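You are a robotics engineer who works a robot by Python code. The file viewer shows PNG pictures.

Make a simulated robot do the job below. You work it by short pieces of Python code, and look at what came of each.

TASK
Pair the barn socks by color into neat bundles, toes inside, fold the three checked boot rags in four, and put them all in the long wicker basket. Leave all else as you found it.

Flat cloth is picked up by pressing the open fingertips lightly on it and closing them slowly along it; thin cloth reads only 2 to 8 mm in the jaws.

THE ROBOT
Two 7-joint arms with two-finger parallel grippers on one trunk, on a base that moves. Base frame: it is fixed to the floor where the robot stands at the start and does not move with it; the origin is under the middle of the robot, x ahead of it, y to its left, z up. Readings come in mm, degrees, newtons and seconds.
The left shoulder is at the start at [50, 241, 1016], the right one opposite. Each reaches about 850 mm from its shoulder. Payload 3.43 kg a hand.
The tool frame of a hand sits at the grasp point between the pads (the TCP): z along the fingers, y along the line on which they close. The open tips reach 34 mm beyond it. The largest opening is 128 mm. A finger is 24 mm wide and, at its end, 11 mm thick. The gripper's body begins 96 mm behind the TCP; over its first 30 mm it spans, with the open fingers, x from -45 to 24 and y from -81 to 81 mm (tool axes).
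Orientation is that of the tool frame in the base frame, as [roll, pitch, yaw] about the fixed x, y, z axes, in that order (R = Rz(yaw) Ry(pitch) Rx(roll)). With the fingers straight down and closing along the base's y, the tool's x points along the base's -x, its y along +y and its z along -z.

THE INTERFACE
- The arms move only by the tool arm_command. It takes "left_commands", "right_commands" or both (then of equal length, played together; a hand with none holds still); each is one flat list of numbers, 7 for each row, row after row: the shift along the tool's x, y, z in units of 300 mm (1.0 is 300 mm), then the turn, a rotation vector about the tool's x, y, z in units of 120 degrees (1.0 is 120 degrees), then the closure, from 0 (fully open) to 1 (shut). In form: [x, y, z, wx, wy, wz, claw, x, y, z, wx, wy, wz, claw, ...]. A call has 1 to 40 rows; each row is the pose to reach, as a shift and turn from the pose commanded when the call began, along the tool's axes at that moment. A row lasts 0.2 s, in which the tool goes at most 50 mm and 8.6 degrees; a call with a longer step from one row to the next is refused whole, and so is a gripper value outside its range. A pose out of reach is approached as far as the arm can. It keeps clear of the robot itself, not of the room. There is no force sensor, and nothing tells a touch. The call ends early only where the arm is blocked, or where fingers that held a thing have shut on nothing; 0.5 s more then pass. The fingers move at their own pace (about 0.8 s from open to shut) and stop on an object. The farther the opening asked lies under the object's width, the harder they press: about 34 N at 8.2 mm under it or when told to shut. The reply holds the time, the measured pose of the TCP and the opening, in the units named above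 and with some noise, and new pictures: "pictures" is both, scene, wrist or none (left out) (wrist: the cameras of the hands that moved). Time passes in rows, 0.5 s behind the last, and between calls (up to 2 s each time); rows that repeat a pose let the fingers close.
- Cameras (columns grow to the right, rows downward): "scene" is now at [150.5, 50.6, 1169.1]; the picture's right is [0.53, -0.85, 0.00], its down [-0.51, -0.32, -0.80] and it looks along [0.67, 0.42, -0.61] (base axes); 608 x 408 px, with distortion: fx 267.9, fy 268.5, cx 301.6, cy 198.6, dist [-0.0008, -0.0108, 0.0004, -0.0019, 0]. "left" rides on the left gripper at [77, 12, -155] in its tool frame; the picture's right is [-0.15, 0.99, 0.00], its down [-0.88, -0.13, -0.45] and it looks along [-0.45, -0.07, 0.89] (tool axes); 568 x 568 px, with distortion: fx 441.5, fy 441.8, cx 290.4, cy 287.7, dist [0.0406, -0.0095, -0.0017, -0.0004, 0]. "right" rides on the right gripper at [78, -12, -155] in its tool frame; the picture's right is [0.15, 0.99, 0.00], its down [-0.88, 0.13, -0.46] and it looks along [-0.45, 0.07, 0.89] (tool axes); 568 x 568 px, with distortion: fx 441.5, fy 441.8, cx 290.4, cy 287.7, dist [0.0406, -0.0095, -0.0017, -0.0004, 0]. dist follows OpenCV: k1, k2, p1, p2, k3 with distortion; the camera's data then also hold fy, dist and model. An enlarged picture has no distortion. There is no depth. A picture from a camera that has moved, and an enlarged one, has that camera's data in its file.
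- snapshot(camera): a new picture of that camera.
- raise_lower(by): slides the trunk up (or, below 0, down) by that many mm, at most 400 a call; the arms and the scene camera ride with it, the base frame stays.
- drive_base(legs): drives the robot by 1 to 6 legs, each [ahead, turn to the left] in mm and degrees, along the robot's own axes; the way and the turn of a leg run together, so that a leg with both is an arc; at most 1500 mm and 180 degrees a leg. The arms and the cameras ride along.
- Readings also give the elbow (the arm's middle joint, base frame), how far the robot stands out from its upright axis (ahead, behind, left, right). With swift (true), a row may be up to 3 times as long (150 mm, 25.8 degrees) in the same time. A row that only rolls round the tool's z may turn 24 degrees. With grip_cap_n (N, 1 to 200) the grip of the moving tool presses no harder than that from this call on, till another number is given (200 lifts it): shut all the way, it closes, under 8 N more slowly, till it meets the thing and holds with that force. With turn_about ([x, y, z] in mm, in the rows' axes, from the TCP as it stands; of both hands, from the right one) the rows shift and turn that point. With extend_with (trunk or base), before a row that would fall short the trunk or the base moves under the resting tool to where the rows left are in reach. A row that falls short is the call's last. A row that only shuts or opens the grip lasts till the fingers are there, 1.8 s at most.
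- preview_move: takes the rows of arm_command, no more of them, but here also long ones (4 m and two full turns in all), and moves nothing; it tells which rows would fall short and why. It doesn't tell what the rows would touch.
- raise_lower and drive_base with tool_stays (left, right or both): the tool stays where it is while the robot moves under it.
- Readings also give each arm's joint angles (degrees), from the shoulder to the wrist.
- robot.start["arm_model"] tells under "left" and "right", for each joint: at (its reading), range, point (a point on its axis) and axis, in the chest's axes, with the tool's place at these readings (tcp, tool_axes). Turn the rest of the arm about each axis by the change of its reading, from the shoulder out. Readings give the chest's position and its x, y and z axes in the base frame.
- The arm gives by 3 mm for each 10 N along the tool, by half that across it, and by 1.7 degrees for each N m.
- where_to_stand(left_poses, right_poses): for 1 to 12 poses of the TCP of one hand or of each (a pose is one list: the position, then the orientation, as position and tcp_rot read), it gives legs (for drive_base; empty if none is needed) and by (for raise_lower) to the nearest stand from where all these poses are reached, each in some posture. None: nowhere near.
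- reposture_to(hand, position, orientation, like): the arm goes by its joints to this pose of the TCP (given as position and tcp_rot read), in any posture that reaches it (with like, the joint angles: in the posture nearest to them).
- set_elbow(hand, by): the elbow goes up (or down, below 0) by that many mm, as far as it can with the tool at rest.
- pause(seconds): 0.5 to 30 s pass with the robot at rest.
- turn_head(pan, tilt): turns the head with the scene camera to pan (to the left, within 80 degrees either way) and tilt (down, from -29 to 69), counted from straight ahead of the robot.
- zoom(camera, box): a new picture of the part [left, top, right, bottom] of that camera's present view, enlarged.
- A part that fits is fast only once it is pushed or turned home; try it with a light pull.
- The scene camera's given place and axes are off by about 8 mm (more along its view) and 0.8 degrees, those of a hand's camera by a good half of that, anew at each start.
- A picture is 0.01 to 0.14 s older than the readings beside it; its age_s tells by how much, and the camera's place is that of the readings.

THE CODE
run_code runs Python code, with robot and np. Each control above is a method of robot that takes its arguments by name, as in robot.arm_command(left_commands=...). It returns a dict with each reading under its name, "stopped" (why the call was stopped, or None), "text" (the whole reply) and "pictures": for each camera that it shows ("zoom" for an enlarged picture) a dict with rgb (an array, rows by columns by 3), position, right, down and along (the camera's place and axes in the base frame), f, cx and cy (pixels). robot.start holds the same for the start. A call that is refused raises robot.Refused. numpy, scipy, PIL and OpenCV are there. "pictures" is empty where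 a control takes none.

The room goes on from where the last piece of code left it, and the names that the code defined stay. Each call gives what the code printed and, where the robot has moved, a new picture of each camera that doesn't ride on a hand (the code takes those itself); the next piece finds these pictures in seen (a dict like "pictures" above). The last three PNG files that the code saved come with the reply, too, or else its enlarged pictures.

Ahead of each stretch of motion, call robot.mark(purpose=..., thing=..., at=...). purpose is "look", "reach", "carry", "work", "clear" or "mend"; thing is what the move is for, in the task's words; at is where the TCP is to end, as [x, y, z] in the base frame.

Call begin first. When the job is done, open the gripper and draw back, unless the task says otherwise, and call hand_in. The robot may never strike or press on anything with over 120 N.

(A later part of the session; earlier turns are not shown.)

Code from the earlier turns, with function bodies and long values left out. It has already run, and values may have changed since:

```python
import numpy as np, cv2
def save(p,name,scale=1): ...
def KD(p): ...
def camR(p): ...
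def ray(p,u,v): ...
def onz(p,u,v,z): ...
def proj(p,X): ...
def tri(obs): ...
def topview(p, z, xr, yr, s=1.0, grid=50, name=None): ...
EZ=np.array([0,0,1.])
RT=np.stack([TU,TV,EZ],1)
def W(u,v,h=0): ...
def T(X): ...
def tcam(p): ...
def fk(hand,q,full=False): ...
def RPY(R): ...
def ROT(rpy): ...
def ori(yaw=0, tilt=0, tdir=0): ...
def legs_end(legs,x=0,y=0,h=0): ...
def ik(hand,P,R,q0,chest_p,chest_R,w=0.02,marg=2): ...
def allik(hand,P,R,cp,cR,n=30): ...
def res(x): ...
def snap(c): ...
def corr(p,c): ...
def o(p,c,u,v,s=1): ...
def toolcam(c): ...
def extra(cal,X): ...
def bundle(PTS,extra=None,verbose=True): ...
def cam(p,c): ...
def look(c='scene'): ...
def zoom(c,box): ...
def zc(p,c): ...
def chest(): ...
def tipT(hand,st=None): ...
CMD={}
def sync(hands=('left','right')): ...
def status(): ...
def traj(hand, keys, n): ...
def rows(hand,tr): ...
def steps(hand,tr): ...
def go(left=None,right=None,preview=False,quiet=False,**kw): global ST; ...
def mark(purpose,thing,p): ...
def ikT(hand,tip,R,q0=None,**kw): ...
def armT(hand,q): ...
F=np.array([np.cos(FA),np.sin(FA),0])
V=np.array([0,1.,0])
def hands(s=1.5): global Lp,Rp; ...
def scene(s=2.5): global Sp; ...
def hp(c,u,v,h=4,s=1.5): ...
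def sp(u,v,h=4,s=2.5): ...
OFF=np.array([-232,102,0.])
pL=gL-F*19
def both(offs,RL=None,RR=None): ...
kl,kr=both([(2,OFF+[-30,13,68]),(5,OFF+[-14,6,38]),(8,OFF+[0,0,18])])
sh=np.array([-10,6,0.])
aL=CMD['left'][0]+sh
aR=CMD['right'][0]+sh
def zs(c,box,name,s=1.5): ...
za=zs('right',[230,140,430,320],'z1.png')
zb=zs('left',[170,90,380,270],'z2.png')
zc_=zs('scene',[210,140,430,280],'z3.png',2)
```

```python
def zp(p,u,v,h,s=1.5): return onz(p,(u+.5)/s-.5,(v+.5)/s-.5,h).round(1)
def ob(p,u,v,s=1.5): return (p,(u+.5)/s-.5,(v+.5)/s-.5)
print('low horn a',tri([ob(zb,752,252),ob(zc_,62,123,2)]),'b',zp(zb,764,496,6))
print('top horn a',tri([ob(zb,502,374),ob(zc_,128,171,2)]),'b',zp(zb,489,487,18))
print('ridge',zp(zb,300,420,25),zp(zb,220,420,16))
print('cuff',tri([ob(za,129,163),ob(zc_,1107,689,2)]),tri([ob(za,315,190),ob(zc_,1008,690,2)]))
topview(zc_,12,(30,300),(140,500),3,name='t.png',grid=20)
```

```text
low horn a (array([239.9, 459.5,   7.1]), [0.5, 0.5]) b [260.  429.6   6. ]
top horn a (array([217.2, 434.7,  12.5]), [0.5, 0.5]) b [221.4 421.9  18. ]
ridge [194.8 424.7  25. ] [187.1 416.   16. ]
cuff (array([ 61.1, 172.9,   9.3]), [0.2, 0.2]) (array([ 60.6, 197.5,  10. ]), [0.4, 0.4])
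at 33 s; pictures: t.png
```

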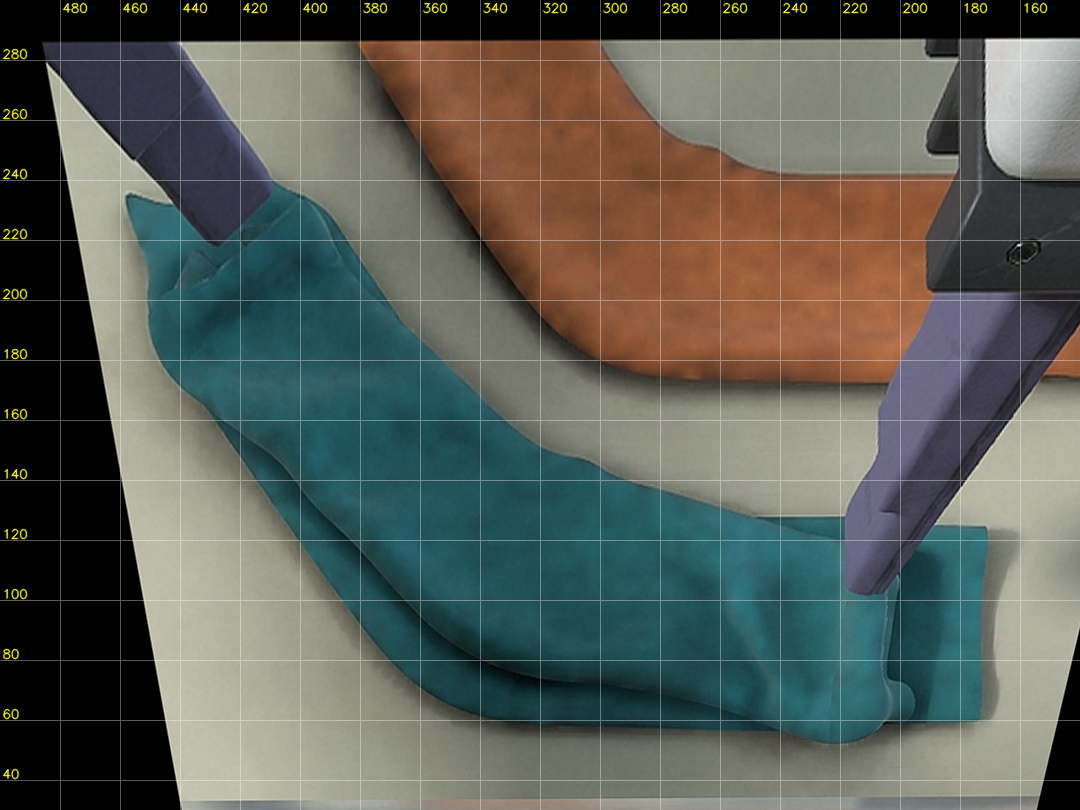

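```python
hm=np.array([250,444.5,0]); Z=EZ
g=hm-F*40; Rg=ori(-57,4.5,213)
mark('reach','toes of the teal barn socks',g+Z*9)
go([(3,g+Z*30,Rg,53),(6,g+Z*8.5,Rg,53)],[(6,(150,110,105),ori(0,0),56)])
hands()
```

```text
left tip [216.6 422.7  10.6] err [ 0.2 -0.   2.1] rot err 0.1 w 53.4 q [113, 31, -111, 106, 111, -76, 12] elb [115. 703. 343.]
right tip [149.  109.6 105. ] err [-1.  -0.4  0. ] rot err 0.3 w 56.4 q [126, 54, -103, 125, -64, 92, -111] elb [  25. -164.  354.]
t 35.0 chest [-190.  316.  243.]
at 35 s; pictures: scene, h.png
```

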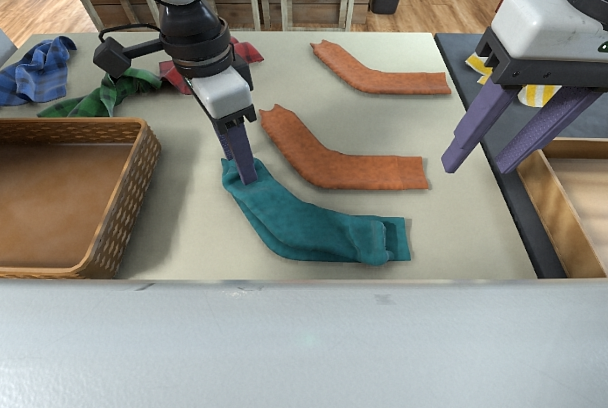

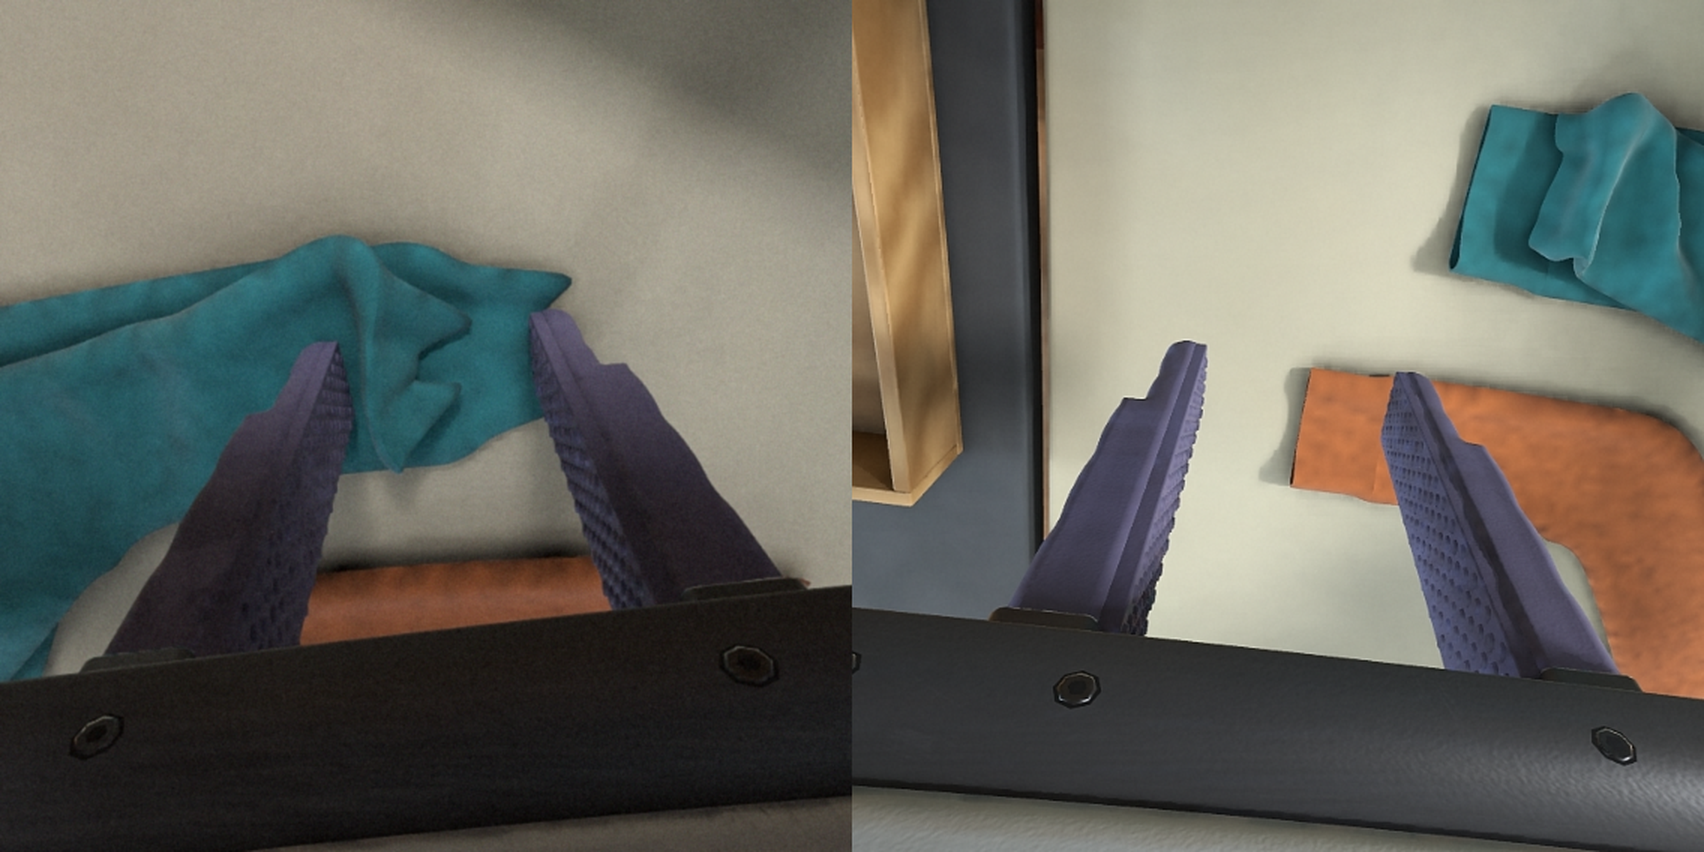

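```python
mark('reach','toes of the teal barn socks',g-F*21+Z*8)
go([(6,g-F*18+Z*7.5,ori(-57,9,213),17),(7,g-F*21+Z*8,None,0),(8,None,None,0)])
hands()
```

```text
left tip [200.5 411.6  10. ] err [1.7 0.3 2. ] rot err 0.5 w 7.3 q [111, 31, -109, 107, 114, -76, 11] elb [116. 705. 336.]
right tip [149.  109.6 104.8] err [-1.  -0.4 -0.2] rot err 0.2 w 56.4 q [126, 54, -103, 125, -64, 92, -111] elb [  25. -164.  354.]
t 36.8 chest [-190.  316.  242.]
at 37 s; pictures: scene, h.png
```

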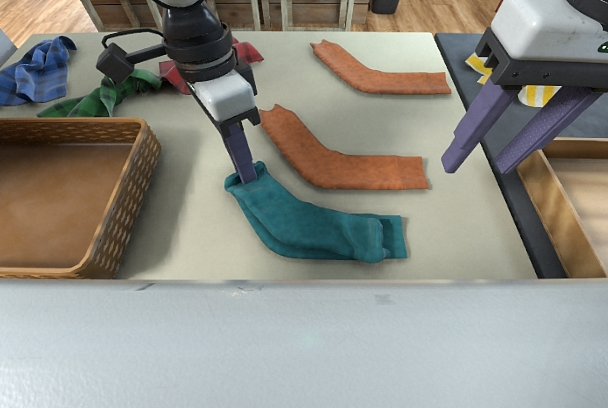

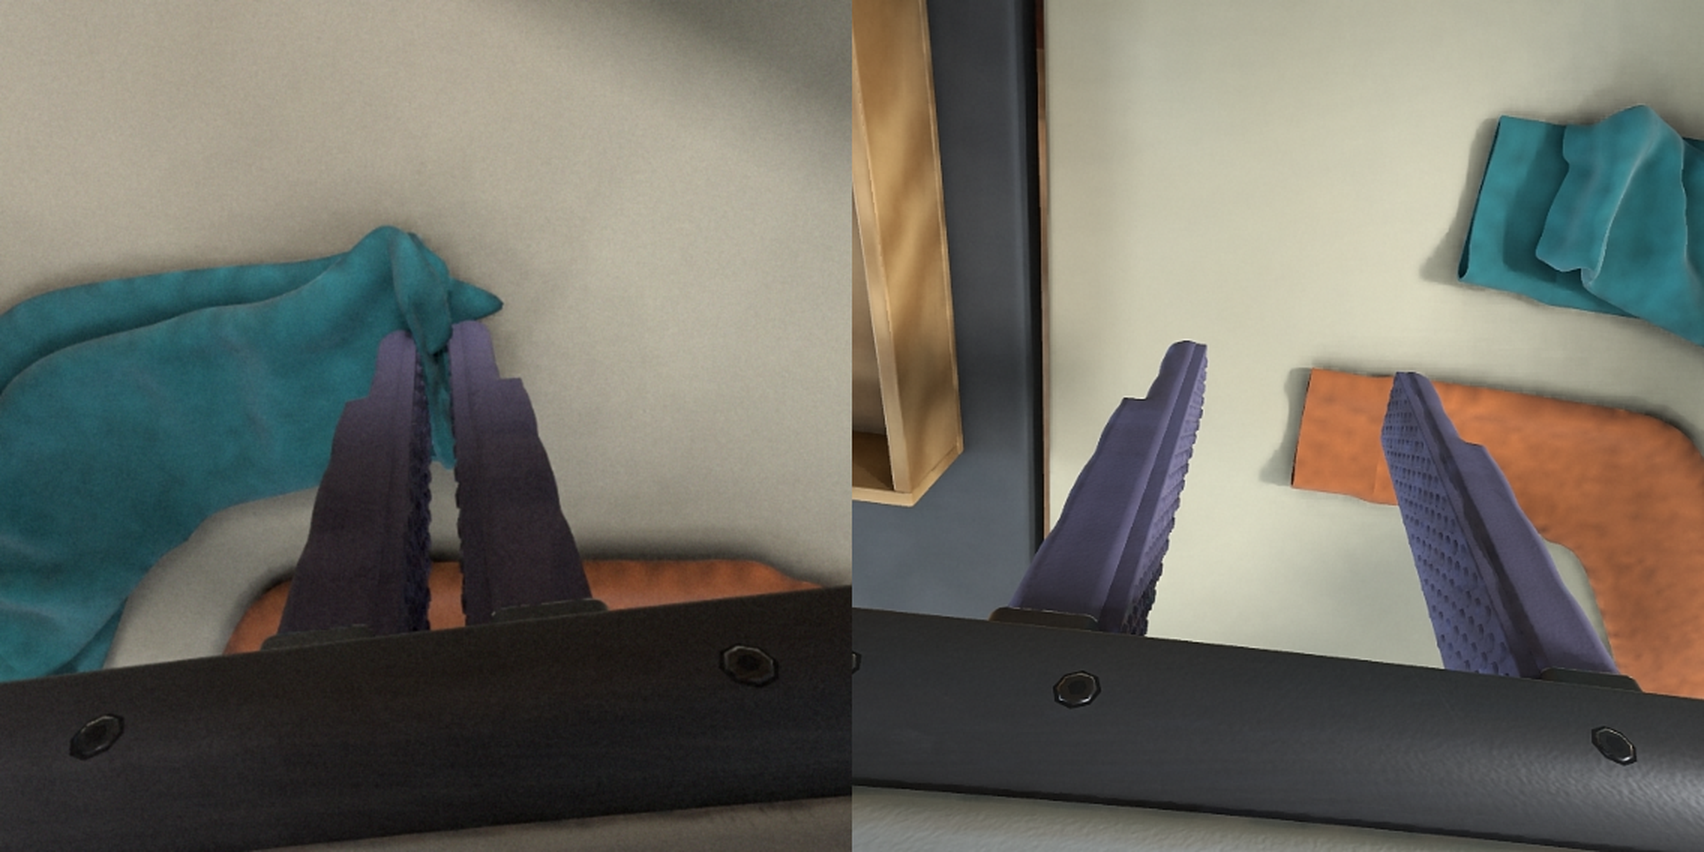

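```python
p0=np.array([200,411.6,0.])
k1=[(2,p0-F*6+Z*38,ori(-57,7,213)),(4,p0-F*25+Z*66,ori(-57,3,213)),(7,p0-F*62+Z*74,ori(-57,-4,213)),(10,p0-F*94+Z*52,ori(-57,-11,213)),(13,p0-F*106+Z*28,ori(-57,-15,213))]
go(k1,preview=True)
mark('work','fold the toes of the teal socks in',k1[-1][1])
go(k1); hands(); scene()
```

```text
{'left': (18.5, 2.3)}
every row is in reach
left tip [111.4 353.5  27.8] err [ 0.3 -0.4 -0.2] rot err 0.2 w 4.9 q [128, 7, -107, 126, 107, -73, 53] elb [108. 577. 426.]
right tip [149.1 109.4 104.8] err [-0.9 -0.6 -0.2] rot err 0.2 w 56.4 q [126, 54, -103, 125, -64, 92, -111] elb [  25. -164.  354.]
t 39.6 chest [-190.  316.  242.]
at 40 s; pictures: scene, h.png, s.png
```

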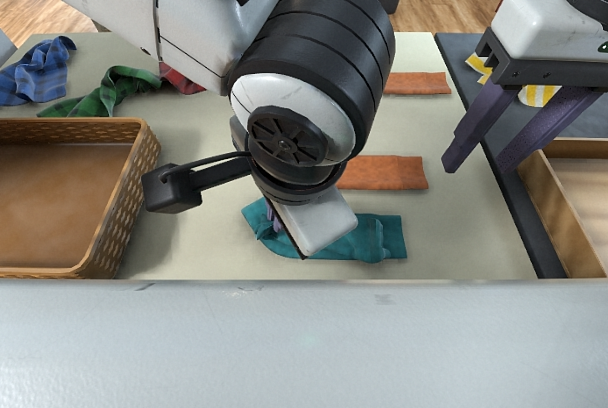

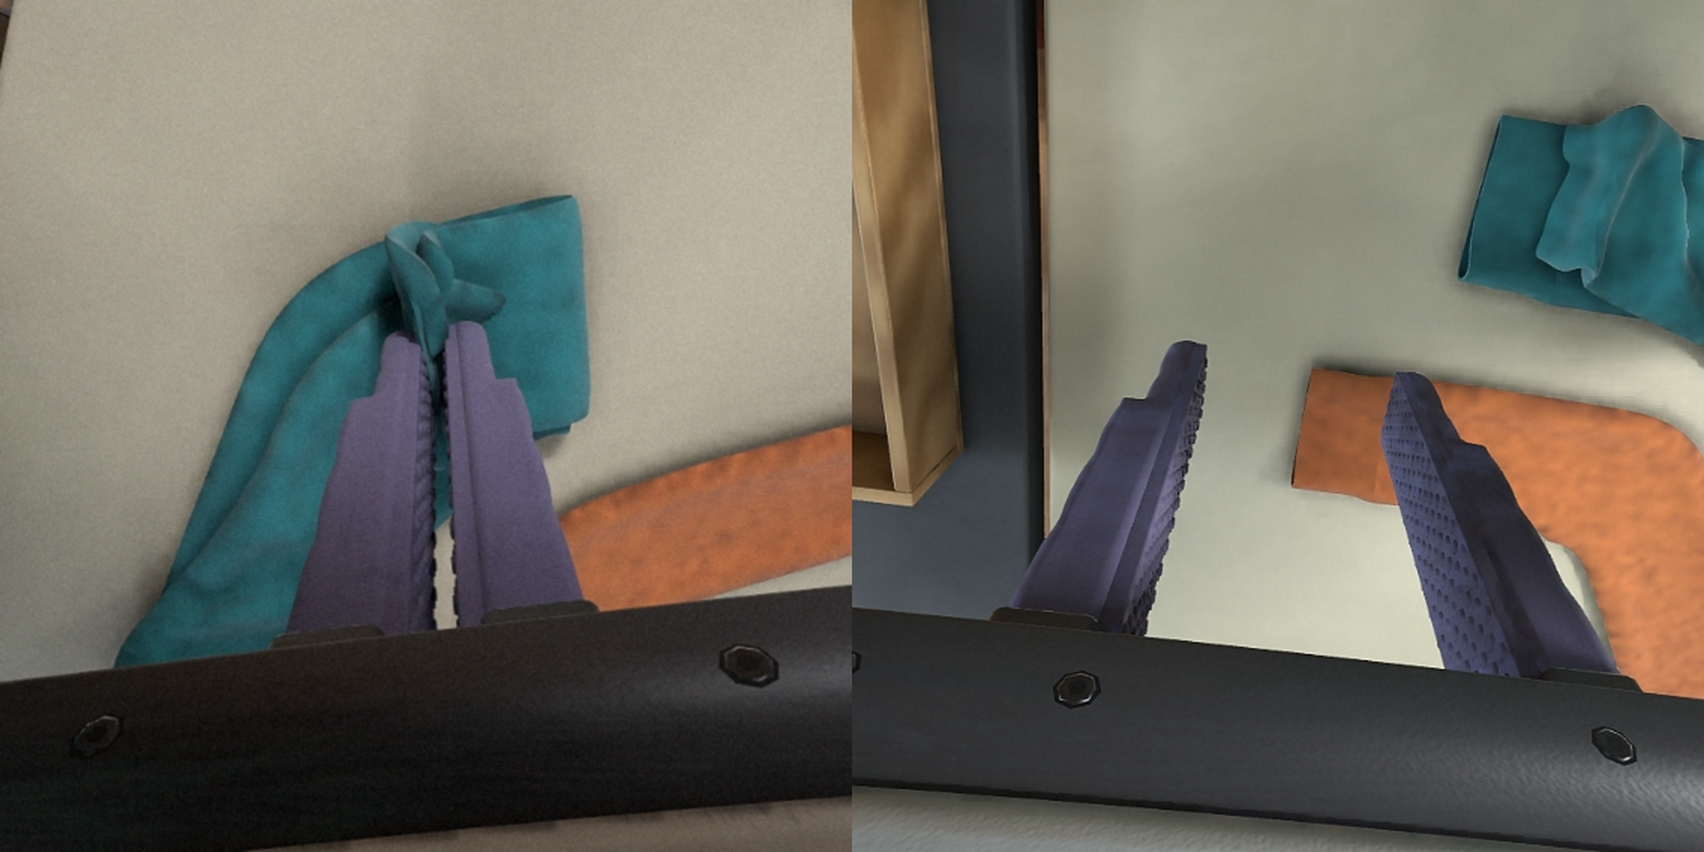

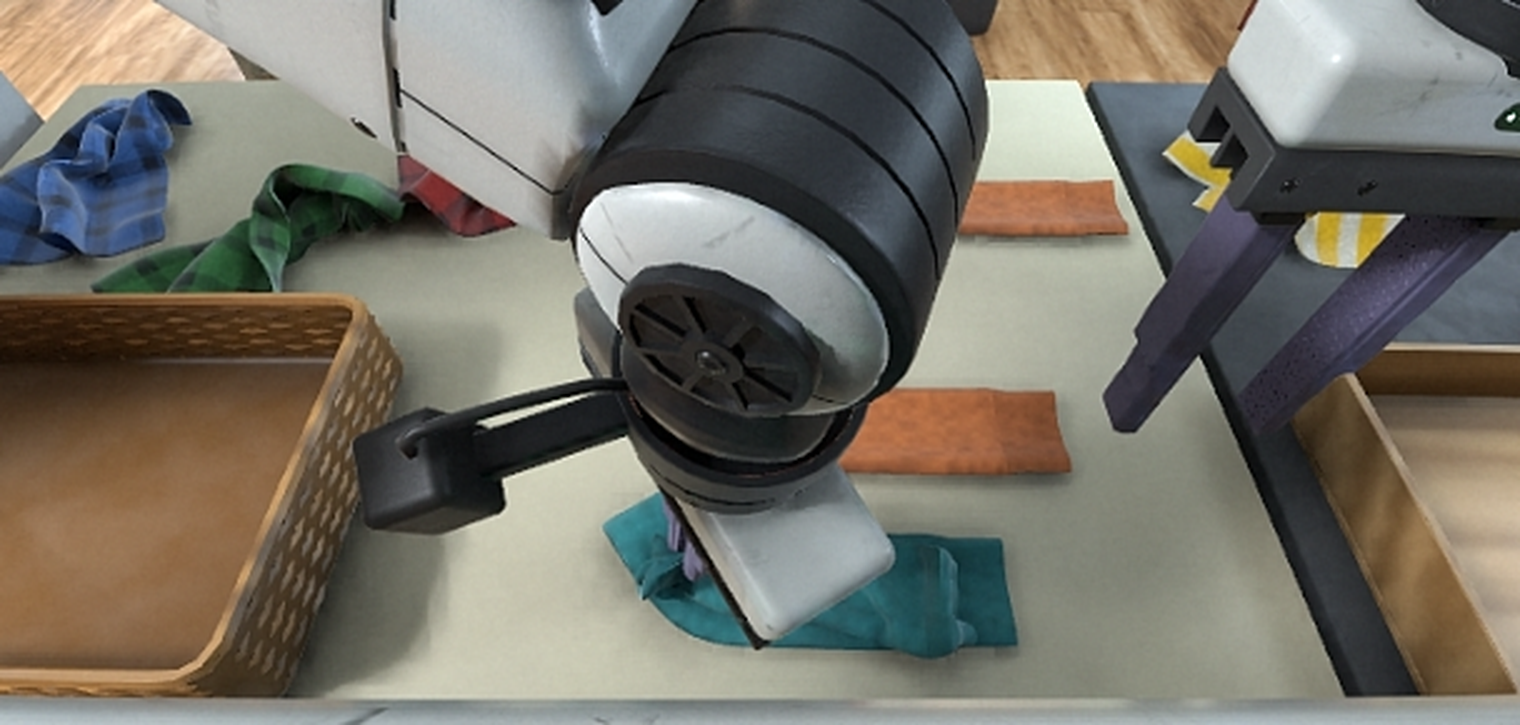

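```python
e1=hp('left',577,197,14); e2=hp('left',588,415,14); print(e1,e2,(e1+e2)/2,np.degrees(np.arctan2(*(e2-e1)[1::-1])))
print(sp(604,525,14), hp('left',270,325,8), sp(1017,645,9), sp(1001,539,12), sp(800,648,8))
E=(e1+e2)/2; E[2]=0
for tip,R in [(E+Z*10,ori(-57,40,213)),((100,290,30),ori(0,35,90)),((100,290,30),ori(0,25,90)),((97,350,10),ori(0,40,-90)),((97,190,40),ori(0,20,90)),((97,270,40),ori(0,30,90))]:
    q,e=ikT('left',tip,R); print(tip,q.round(0),round(e,1),armT('left',q)[1][3].round(0))
```

```text
[135.3 412.4  14. ] [174.8 352.6  14. ] [155.05 382.5   14.  ] -56.5538371828376
[135.  410.9  14. ] [ 66.1 344.3   8. ] [ 64.6 177.3   9. ] [127.9 175.7  12. ] [ 62.7 296.    8. ]
[155.05 382.5   10.  ] [ 93.  34. -99.  93. 133. -84.  -4.] 0.0 [125. 718. 255.]
(100, 290, 30) [ 103.  -21.  -99.   82.  111. -113.  101.] 0.9 [135. 430. 305.]
(100, 290, 30) [ 127.  -18. -112.   92.  131.  -86.   92.] 0.0 [ 93. 444. 411.]
(97, 350, 10) [ 111.   56. -119.  141.   98.  -34.   76.] 0.0 [ 36. 805. 302.]
(97, 190, 40) [ 103.  -21.  -90.   80.  106. -104.  101.] 26.9 [134. 430. 307.]
(97, 270, 40) [ 107.  -21.  -97.   82.  113. -109.  100.] 0.1 [130. 430. 323.]
at 40 s; pictures: none, as the robot has not moved
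```

```python
pc=CMD['left'][0].copy()
def ydir(R): 
    return RT.T@R[:,1]
Rg=ori(-57,17,213); g2=E-F*14
mark('reach','folded foot of the teal socks',g2+Z*45)
go([(1,pc-Z*3,None,0),(3,pc-Z*3,None,26),(5,pc+Z*32+F*3,ori(-57,-4,213),36),(9,g2+F*9+Z*48,Rg,42)],[(9,(230,20,130),ori(0,0),44)])
hands(); scene()
```

```text
left tip [151.1 380.2  47.8] err [ 0.3  0.4 -0.2] rot err 0.3 w 42.0 q [112, 31, -104, 109, 124, -78, 13] elb [114. 704. 341.]
right tip [230.1  19.4 129.6] err [ 0.1 -0.6 -0.4] rot err 0.2 w 45.4 q [125, 59, -105, 104, -69, 100, -134] elb [  13. -179.  339.]
t 42.0 chest [-190.  316.  242.]
at 42 s; pictures: scene, h.png, s.png
```

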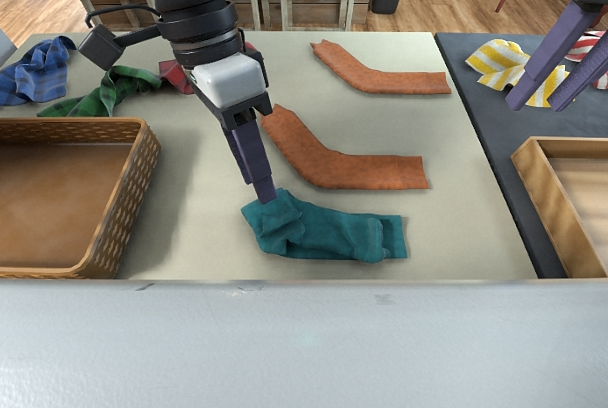

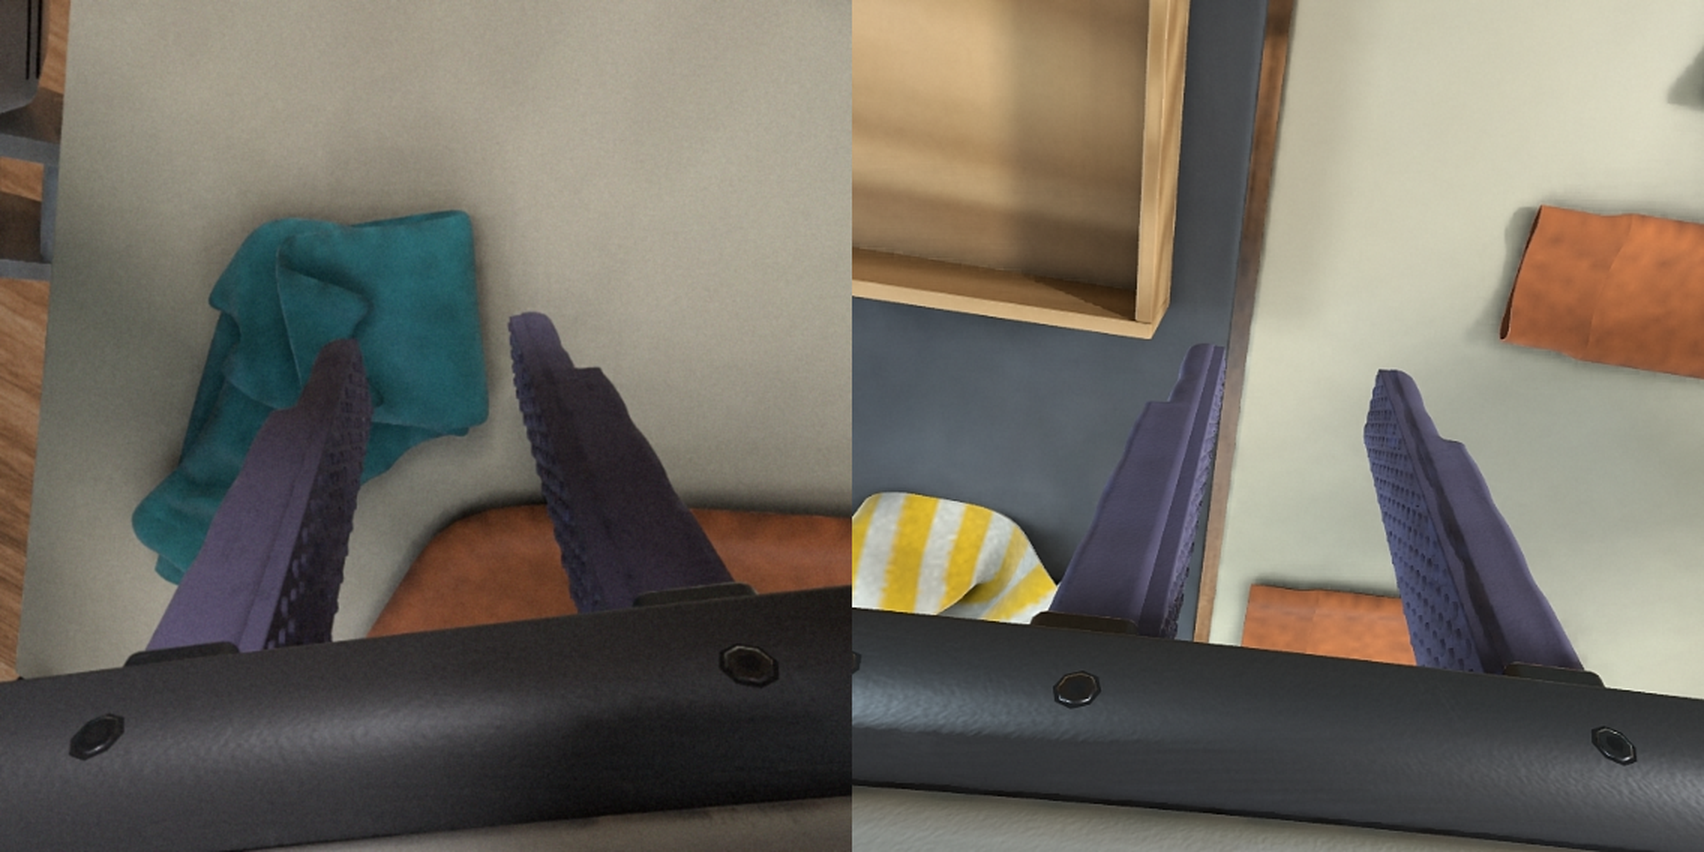

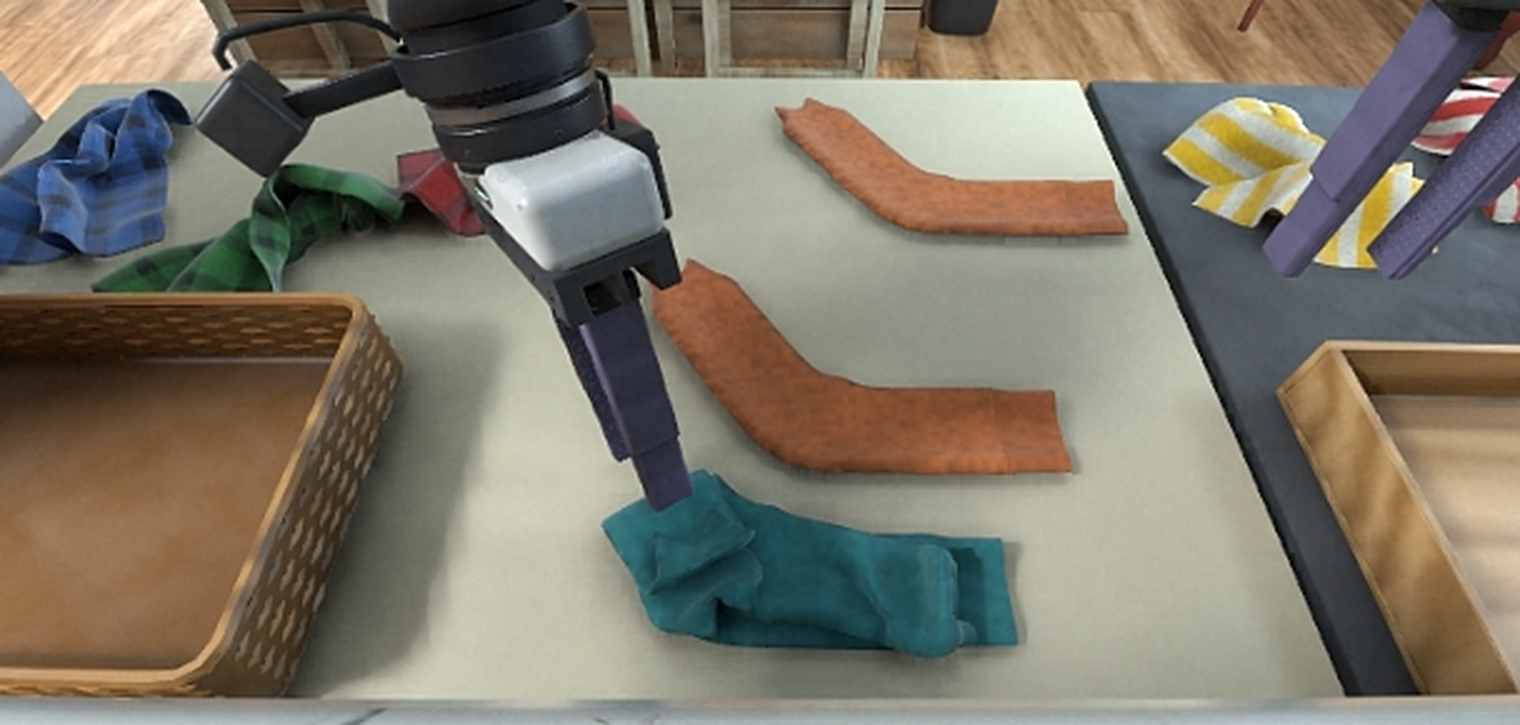

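```python
za=zs('scene',[225,170,345,270],'z1.png',1.8); zb=zs('left',[110,120,350,340],'z2.png')
```

```text
at 42 s; pictures: z1.png, z2.png
```

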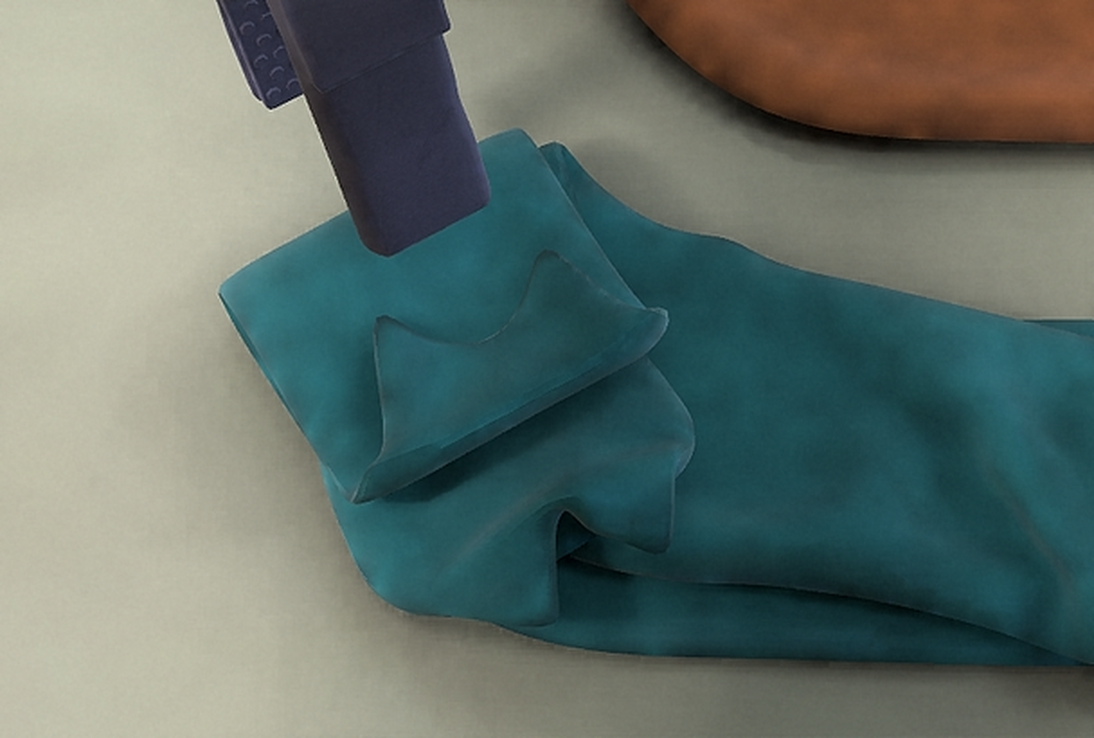

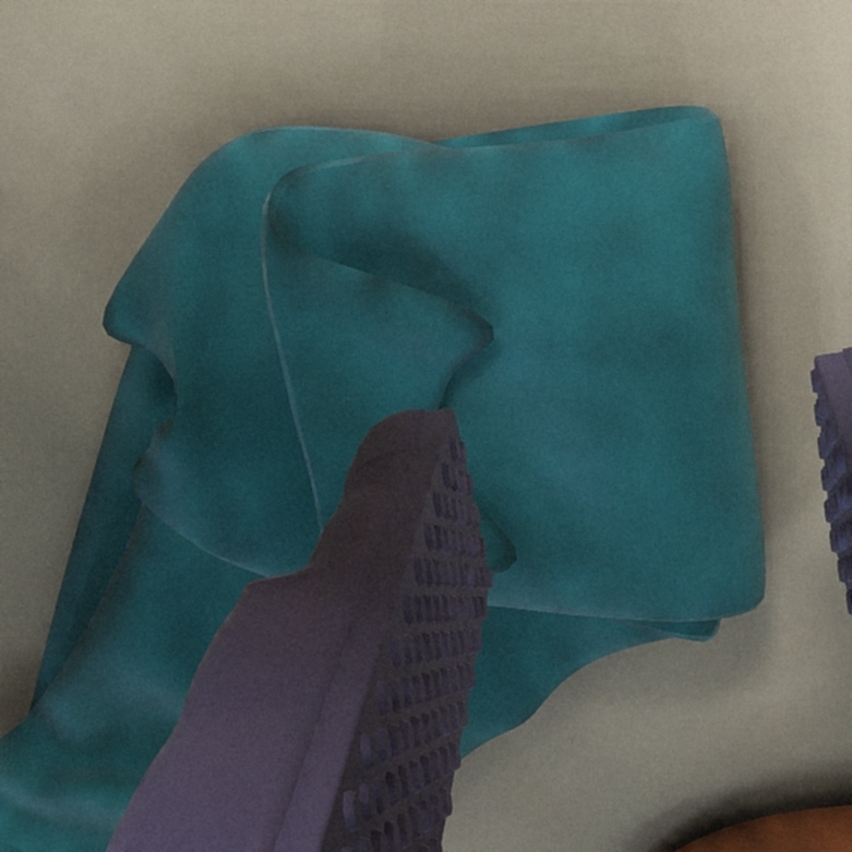

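```python
print(tri([ob(za,220,290,1.8),ob(zb,712,110)]),tri([ob(za,378,317,1.8),ob(zb,493,332)]),tri([ob(za,548,622,1.8),ob(zb,104,325)]),tri([ob(za,520,129,1.8),ob(zb,762,603)]))
def scoop(E,D,yaw,w0=40,t0=15,t1=30,hl=4.0,n=6,over=4,wend=12):
    # D: horizontal unit direction pointing outward from the cloth. outer fingertip runs on the table, inner one stays put
    td=np.degrees(np.arctan2(-D[1],-D[0])); out=[]
    s_in=over-w0*np.cos(np.radians(t0))
    for w,t in zip(np.linspace(w0,wend,n+1),np.linspace(t0,t1,n+1)):
        tr_=np.radians(t); h=hl+(w/2+8)*np.sin(tr_)
        out.append((E+D*(s_in+w/2*np.cos(tr_))+Z*h,ori(yaw,t,td),w))
    return out
sc_=scoop(E,F,-57); print([(a.round(1),w) for a,R,w in sc_])
mark('reach','folded foot of the teal socks',sc_[0][0])
go([(2,sc_[0][0]+Z*12+F*3,sc_[0][1],40),(4,)+sc_[0]]); hands()
```

```text
(array([135.4, 412.2,  13.6]), [0.4, 0.4]) (array([122.6, 377. ,  27.6]), [0.2, 0.2]) (array([ 65.2, 342.5,  19.2]), [0.4, 0.4]) (array([172.7, 353.2,  16.2]), [0.3, 0.3])
[(array([142.2, 374.2,  11.2]), np.float64(40.0)), (array([140.1, 372.8,  11.7]), np.float64(35.333333333333336)), (array([138.1, 371.5,  12. ]), np.float64(30.666666666666664)), (array([136.1, 370.2,  12. ]), np.float64(26.0)), (array([134.1, 368.9,  11.9]), np.float64(21.333333333333332)), (array([132.2, 367.7,  11.5]), np.float64(16.666666666666664)), (array([130.4, 366.5,  11. ]), np.float64(12.0))]
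left tip [143.3 374.1  14.3] err [ 1.1 -0.   3.1] rot err 0.4 w 38.9 q [110, 29, -107, 112, 119, -73, 17] elb [121. 695. 335.]
right tip [229.6  19.8 130.3] err [-0.4 -0.2  0.3] rot err 0.2 w 45.4 q [125, 59, -105, 105, -69, 100, -134] elb [  13. -179.  340.]
t 43.2 chest [-190.  316.  243.]
at 43 s; pictures: scene, h.png
```

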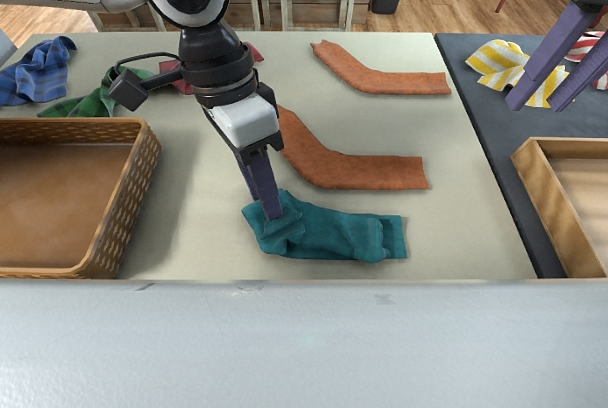

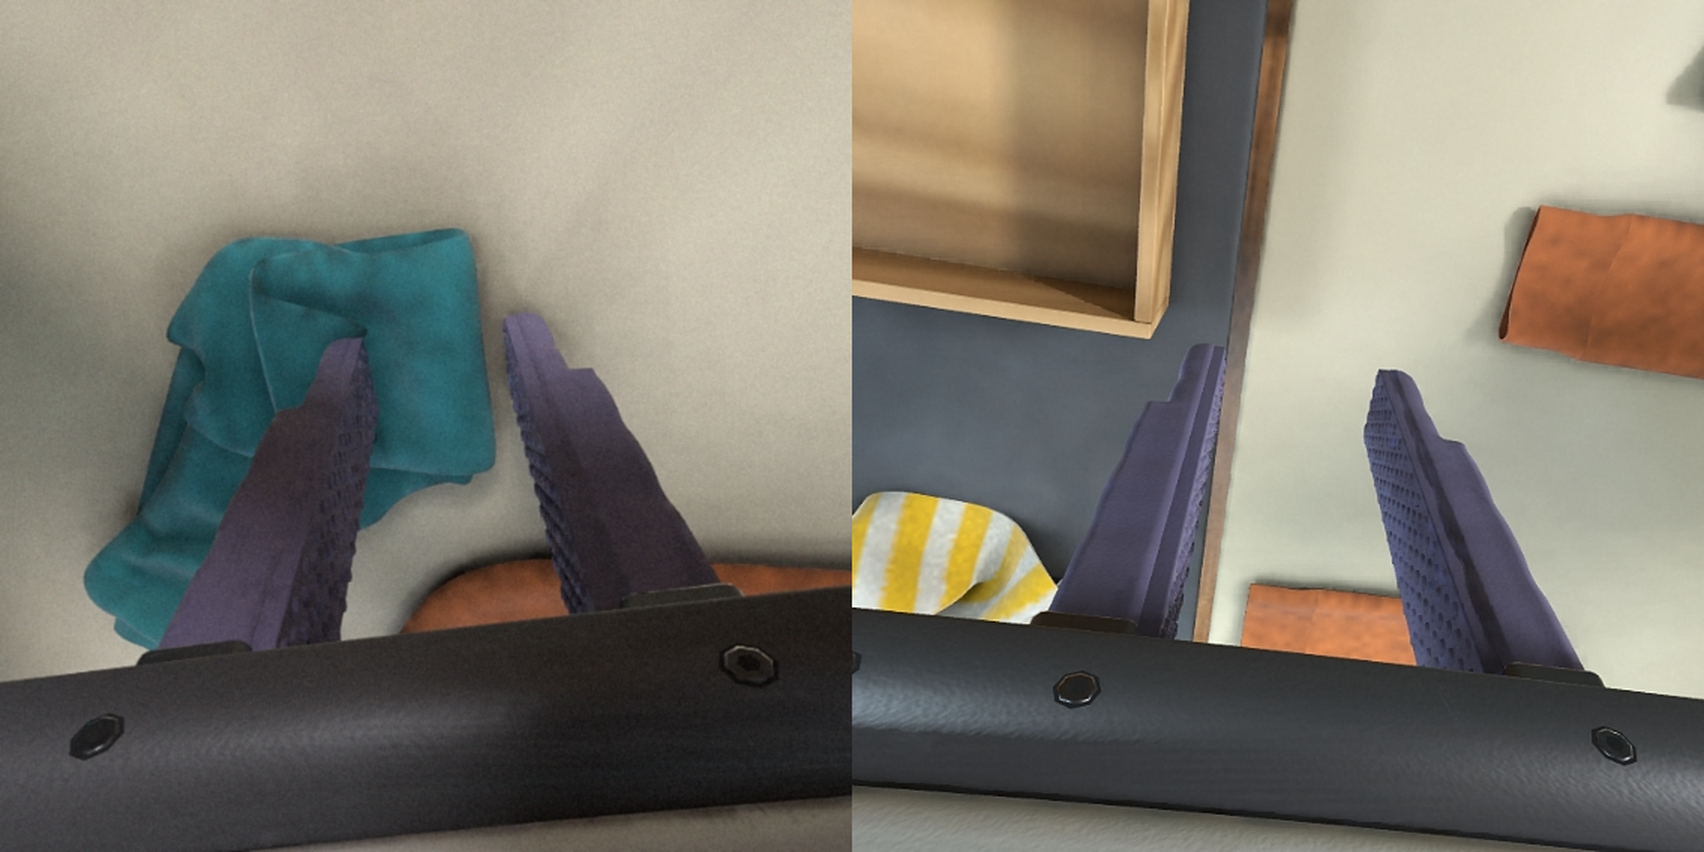

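```python
sc_=scoop(E,F,-57,w0=40,t0=6,t1=15,hl=5,n=5)
mark('reach','folded foot of the teal socks',sc_[-1][0])
k=[(2,)+sc_[0]]+[(3+i,)+sc_[i+1] for i in range(5)]+[(8,sc_[-1][0]-F*2,None,0),(9,None,None,0)]
go(k); hands(); scene()
```

```text
left tip [129.9 364.6  12.6] err [ 1.7 -0.5  4. ] rot err 0.4 w 7.3 q [110, 28, -106, 114, 118, -71, 20] elb [124. 691. 335.]
right tip [229.6  19.7 130. ] err [-0.4 -0.3  0. ] rot err 0.2 w 45.4 q [125, 59, -105, 105, -69, 100, -134] elb [  12. -178.  340.]
t 45.4 chest [-190.  316.  243.]
at 45 s; pictures: scene, h.png, s.png
```

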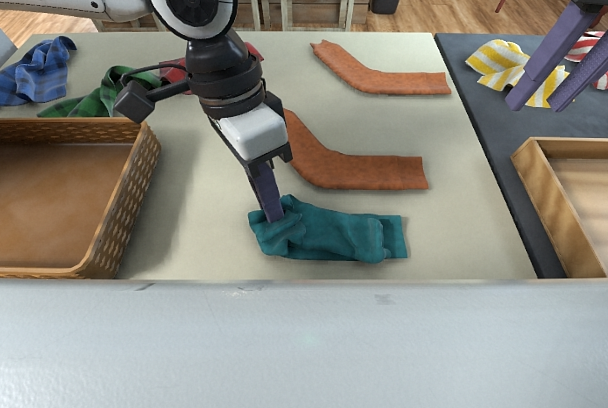

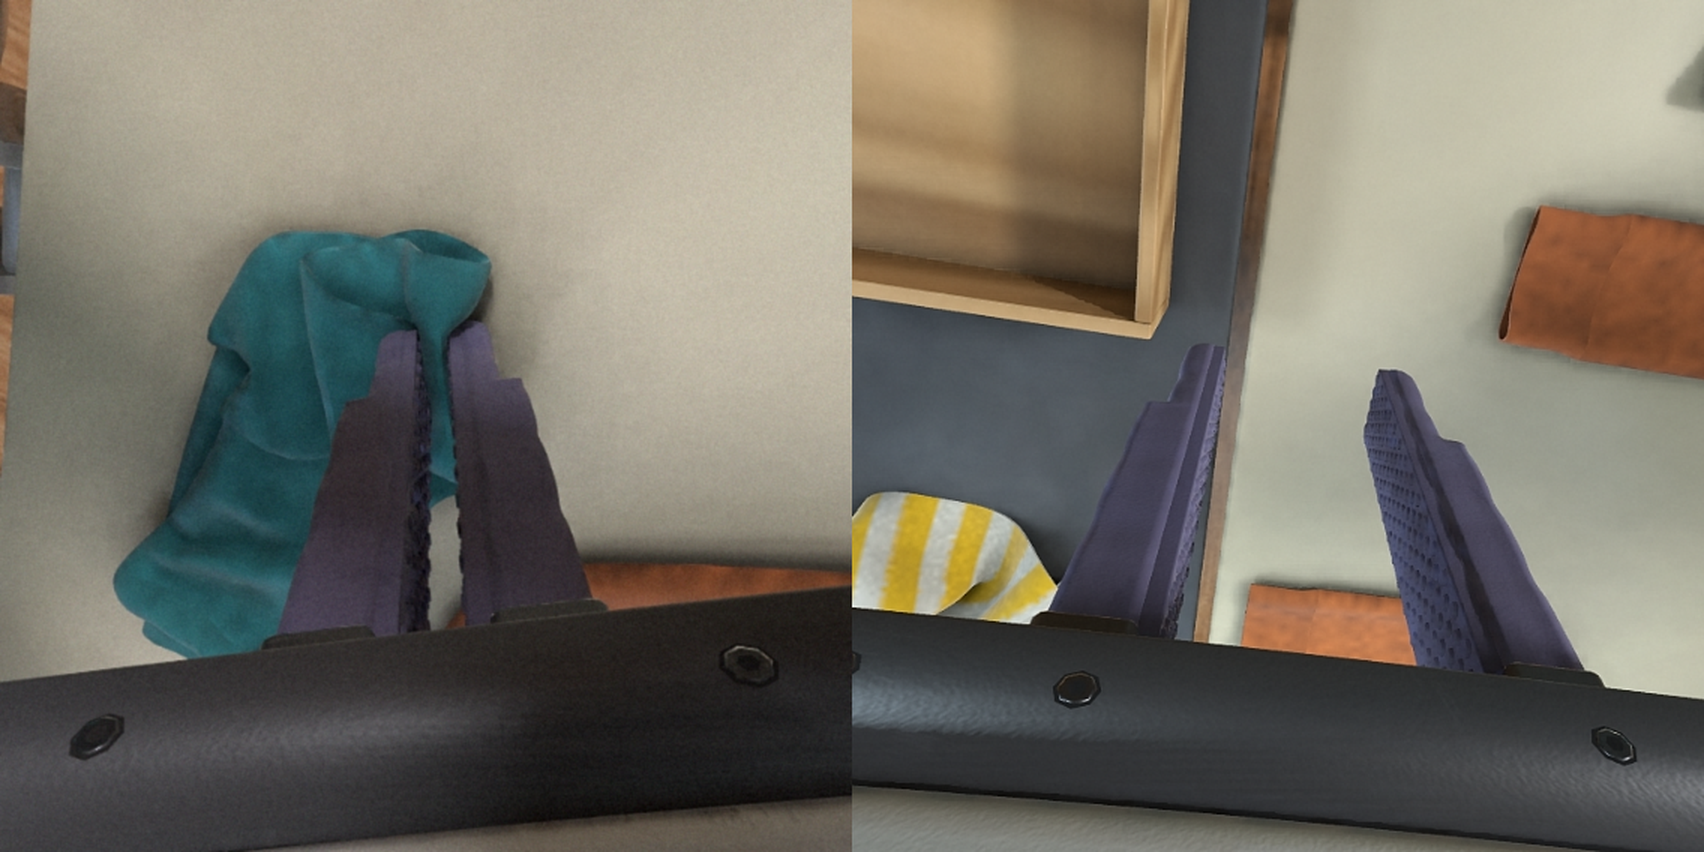

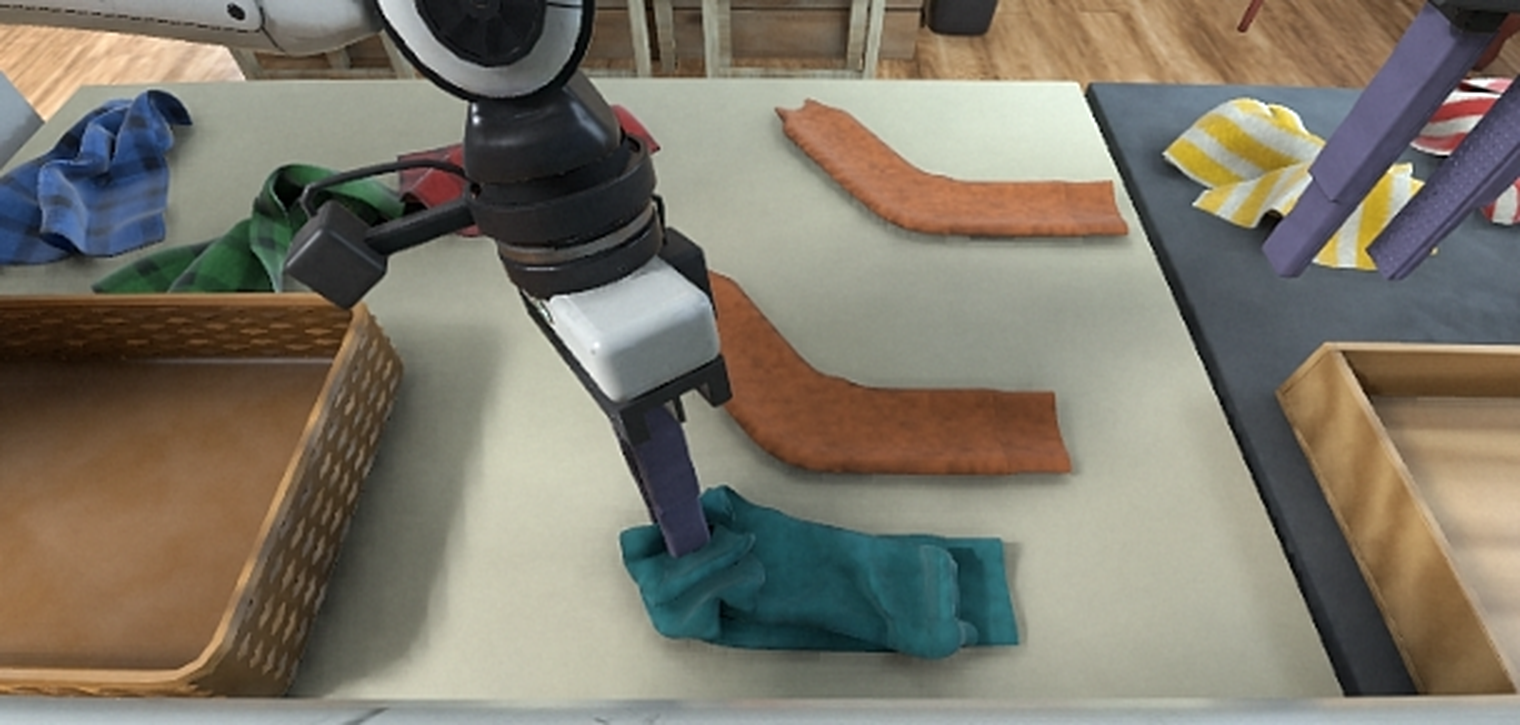

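```python
k=[(2,(126,361,32),ori(-52,11,215)),(5,(113,347,58),ori(-35,2,230)),(8,(100,322,60),ori(-15,10,75)),(11,(95,302,44),ori(-3,20,88)),(13,(94,296,28),ori(0,25,90))]
go(k,preview=True)
mark('work','roll the teal socks over their toes',k[-1][1])
go(k); hands(); scene()
```

```text
{'left': (14.2, 7.8)}
every row is in reach
left tip [ 93.8 295.5  28.1] err [-0.2 -0.5  0.1] rot err 0.2 w 7.0 q [116, -14, -104, 94, 120, -94, 99] elb [126. 464. 369.]
right tip [229.8  19.7 130. ] err [-0.2 -0.3  0. ] rot err 0.2 w 45.4 q [125, 59, -105, 104, -69, 100, -134] elb [  13. -179.  340.]
t 48.9 chest [-190.  316.  242.]
at 49 s; pictures: scene, h.png, s.png
```

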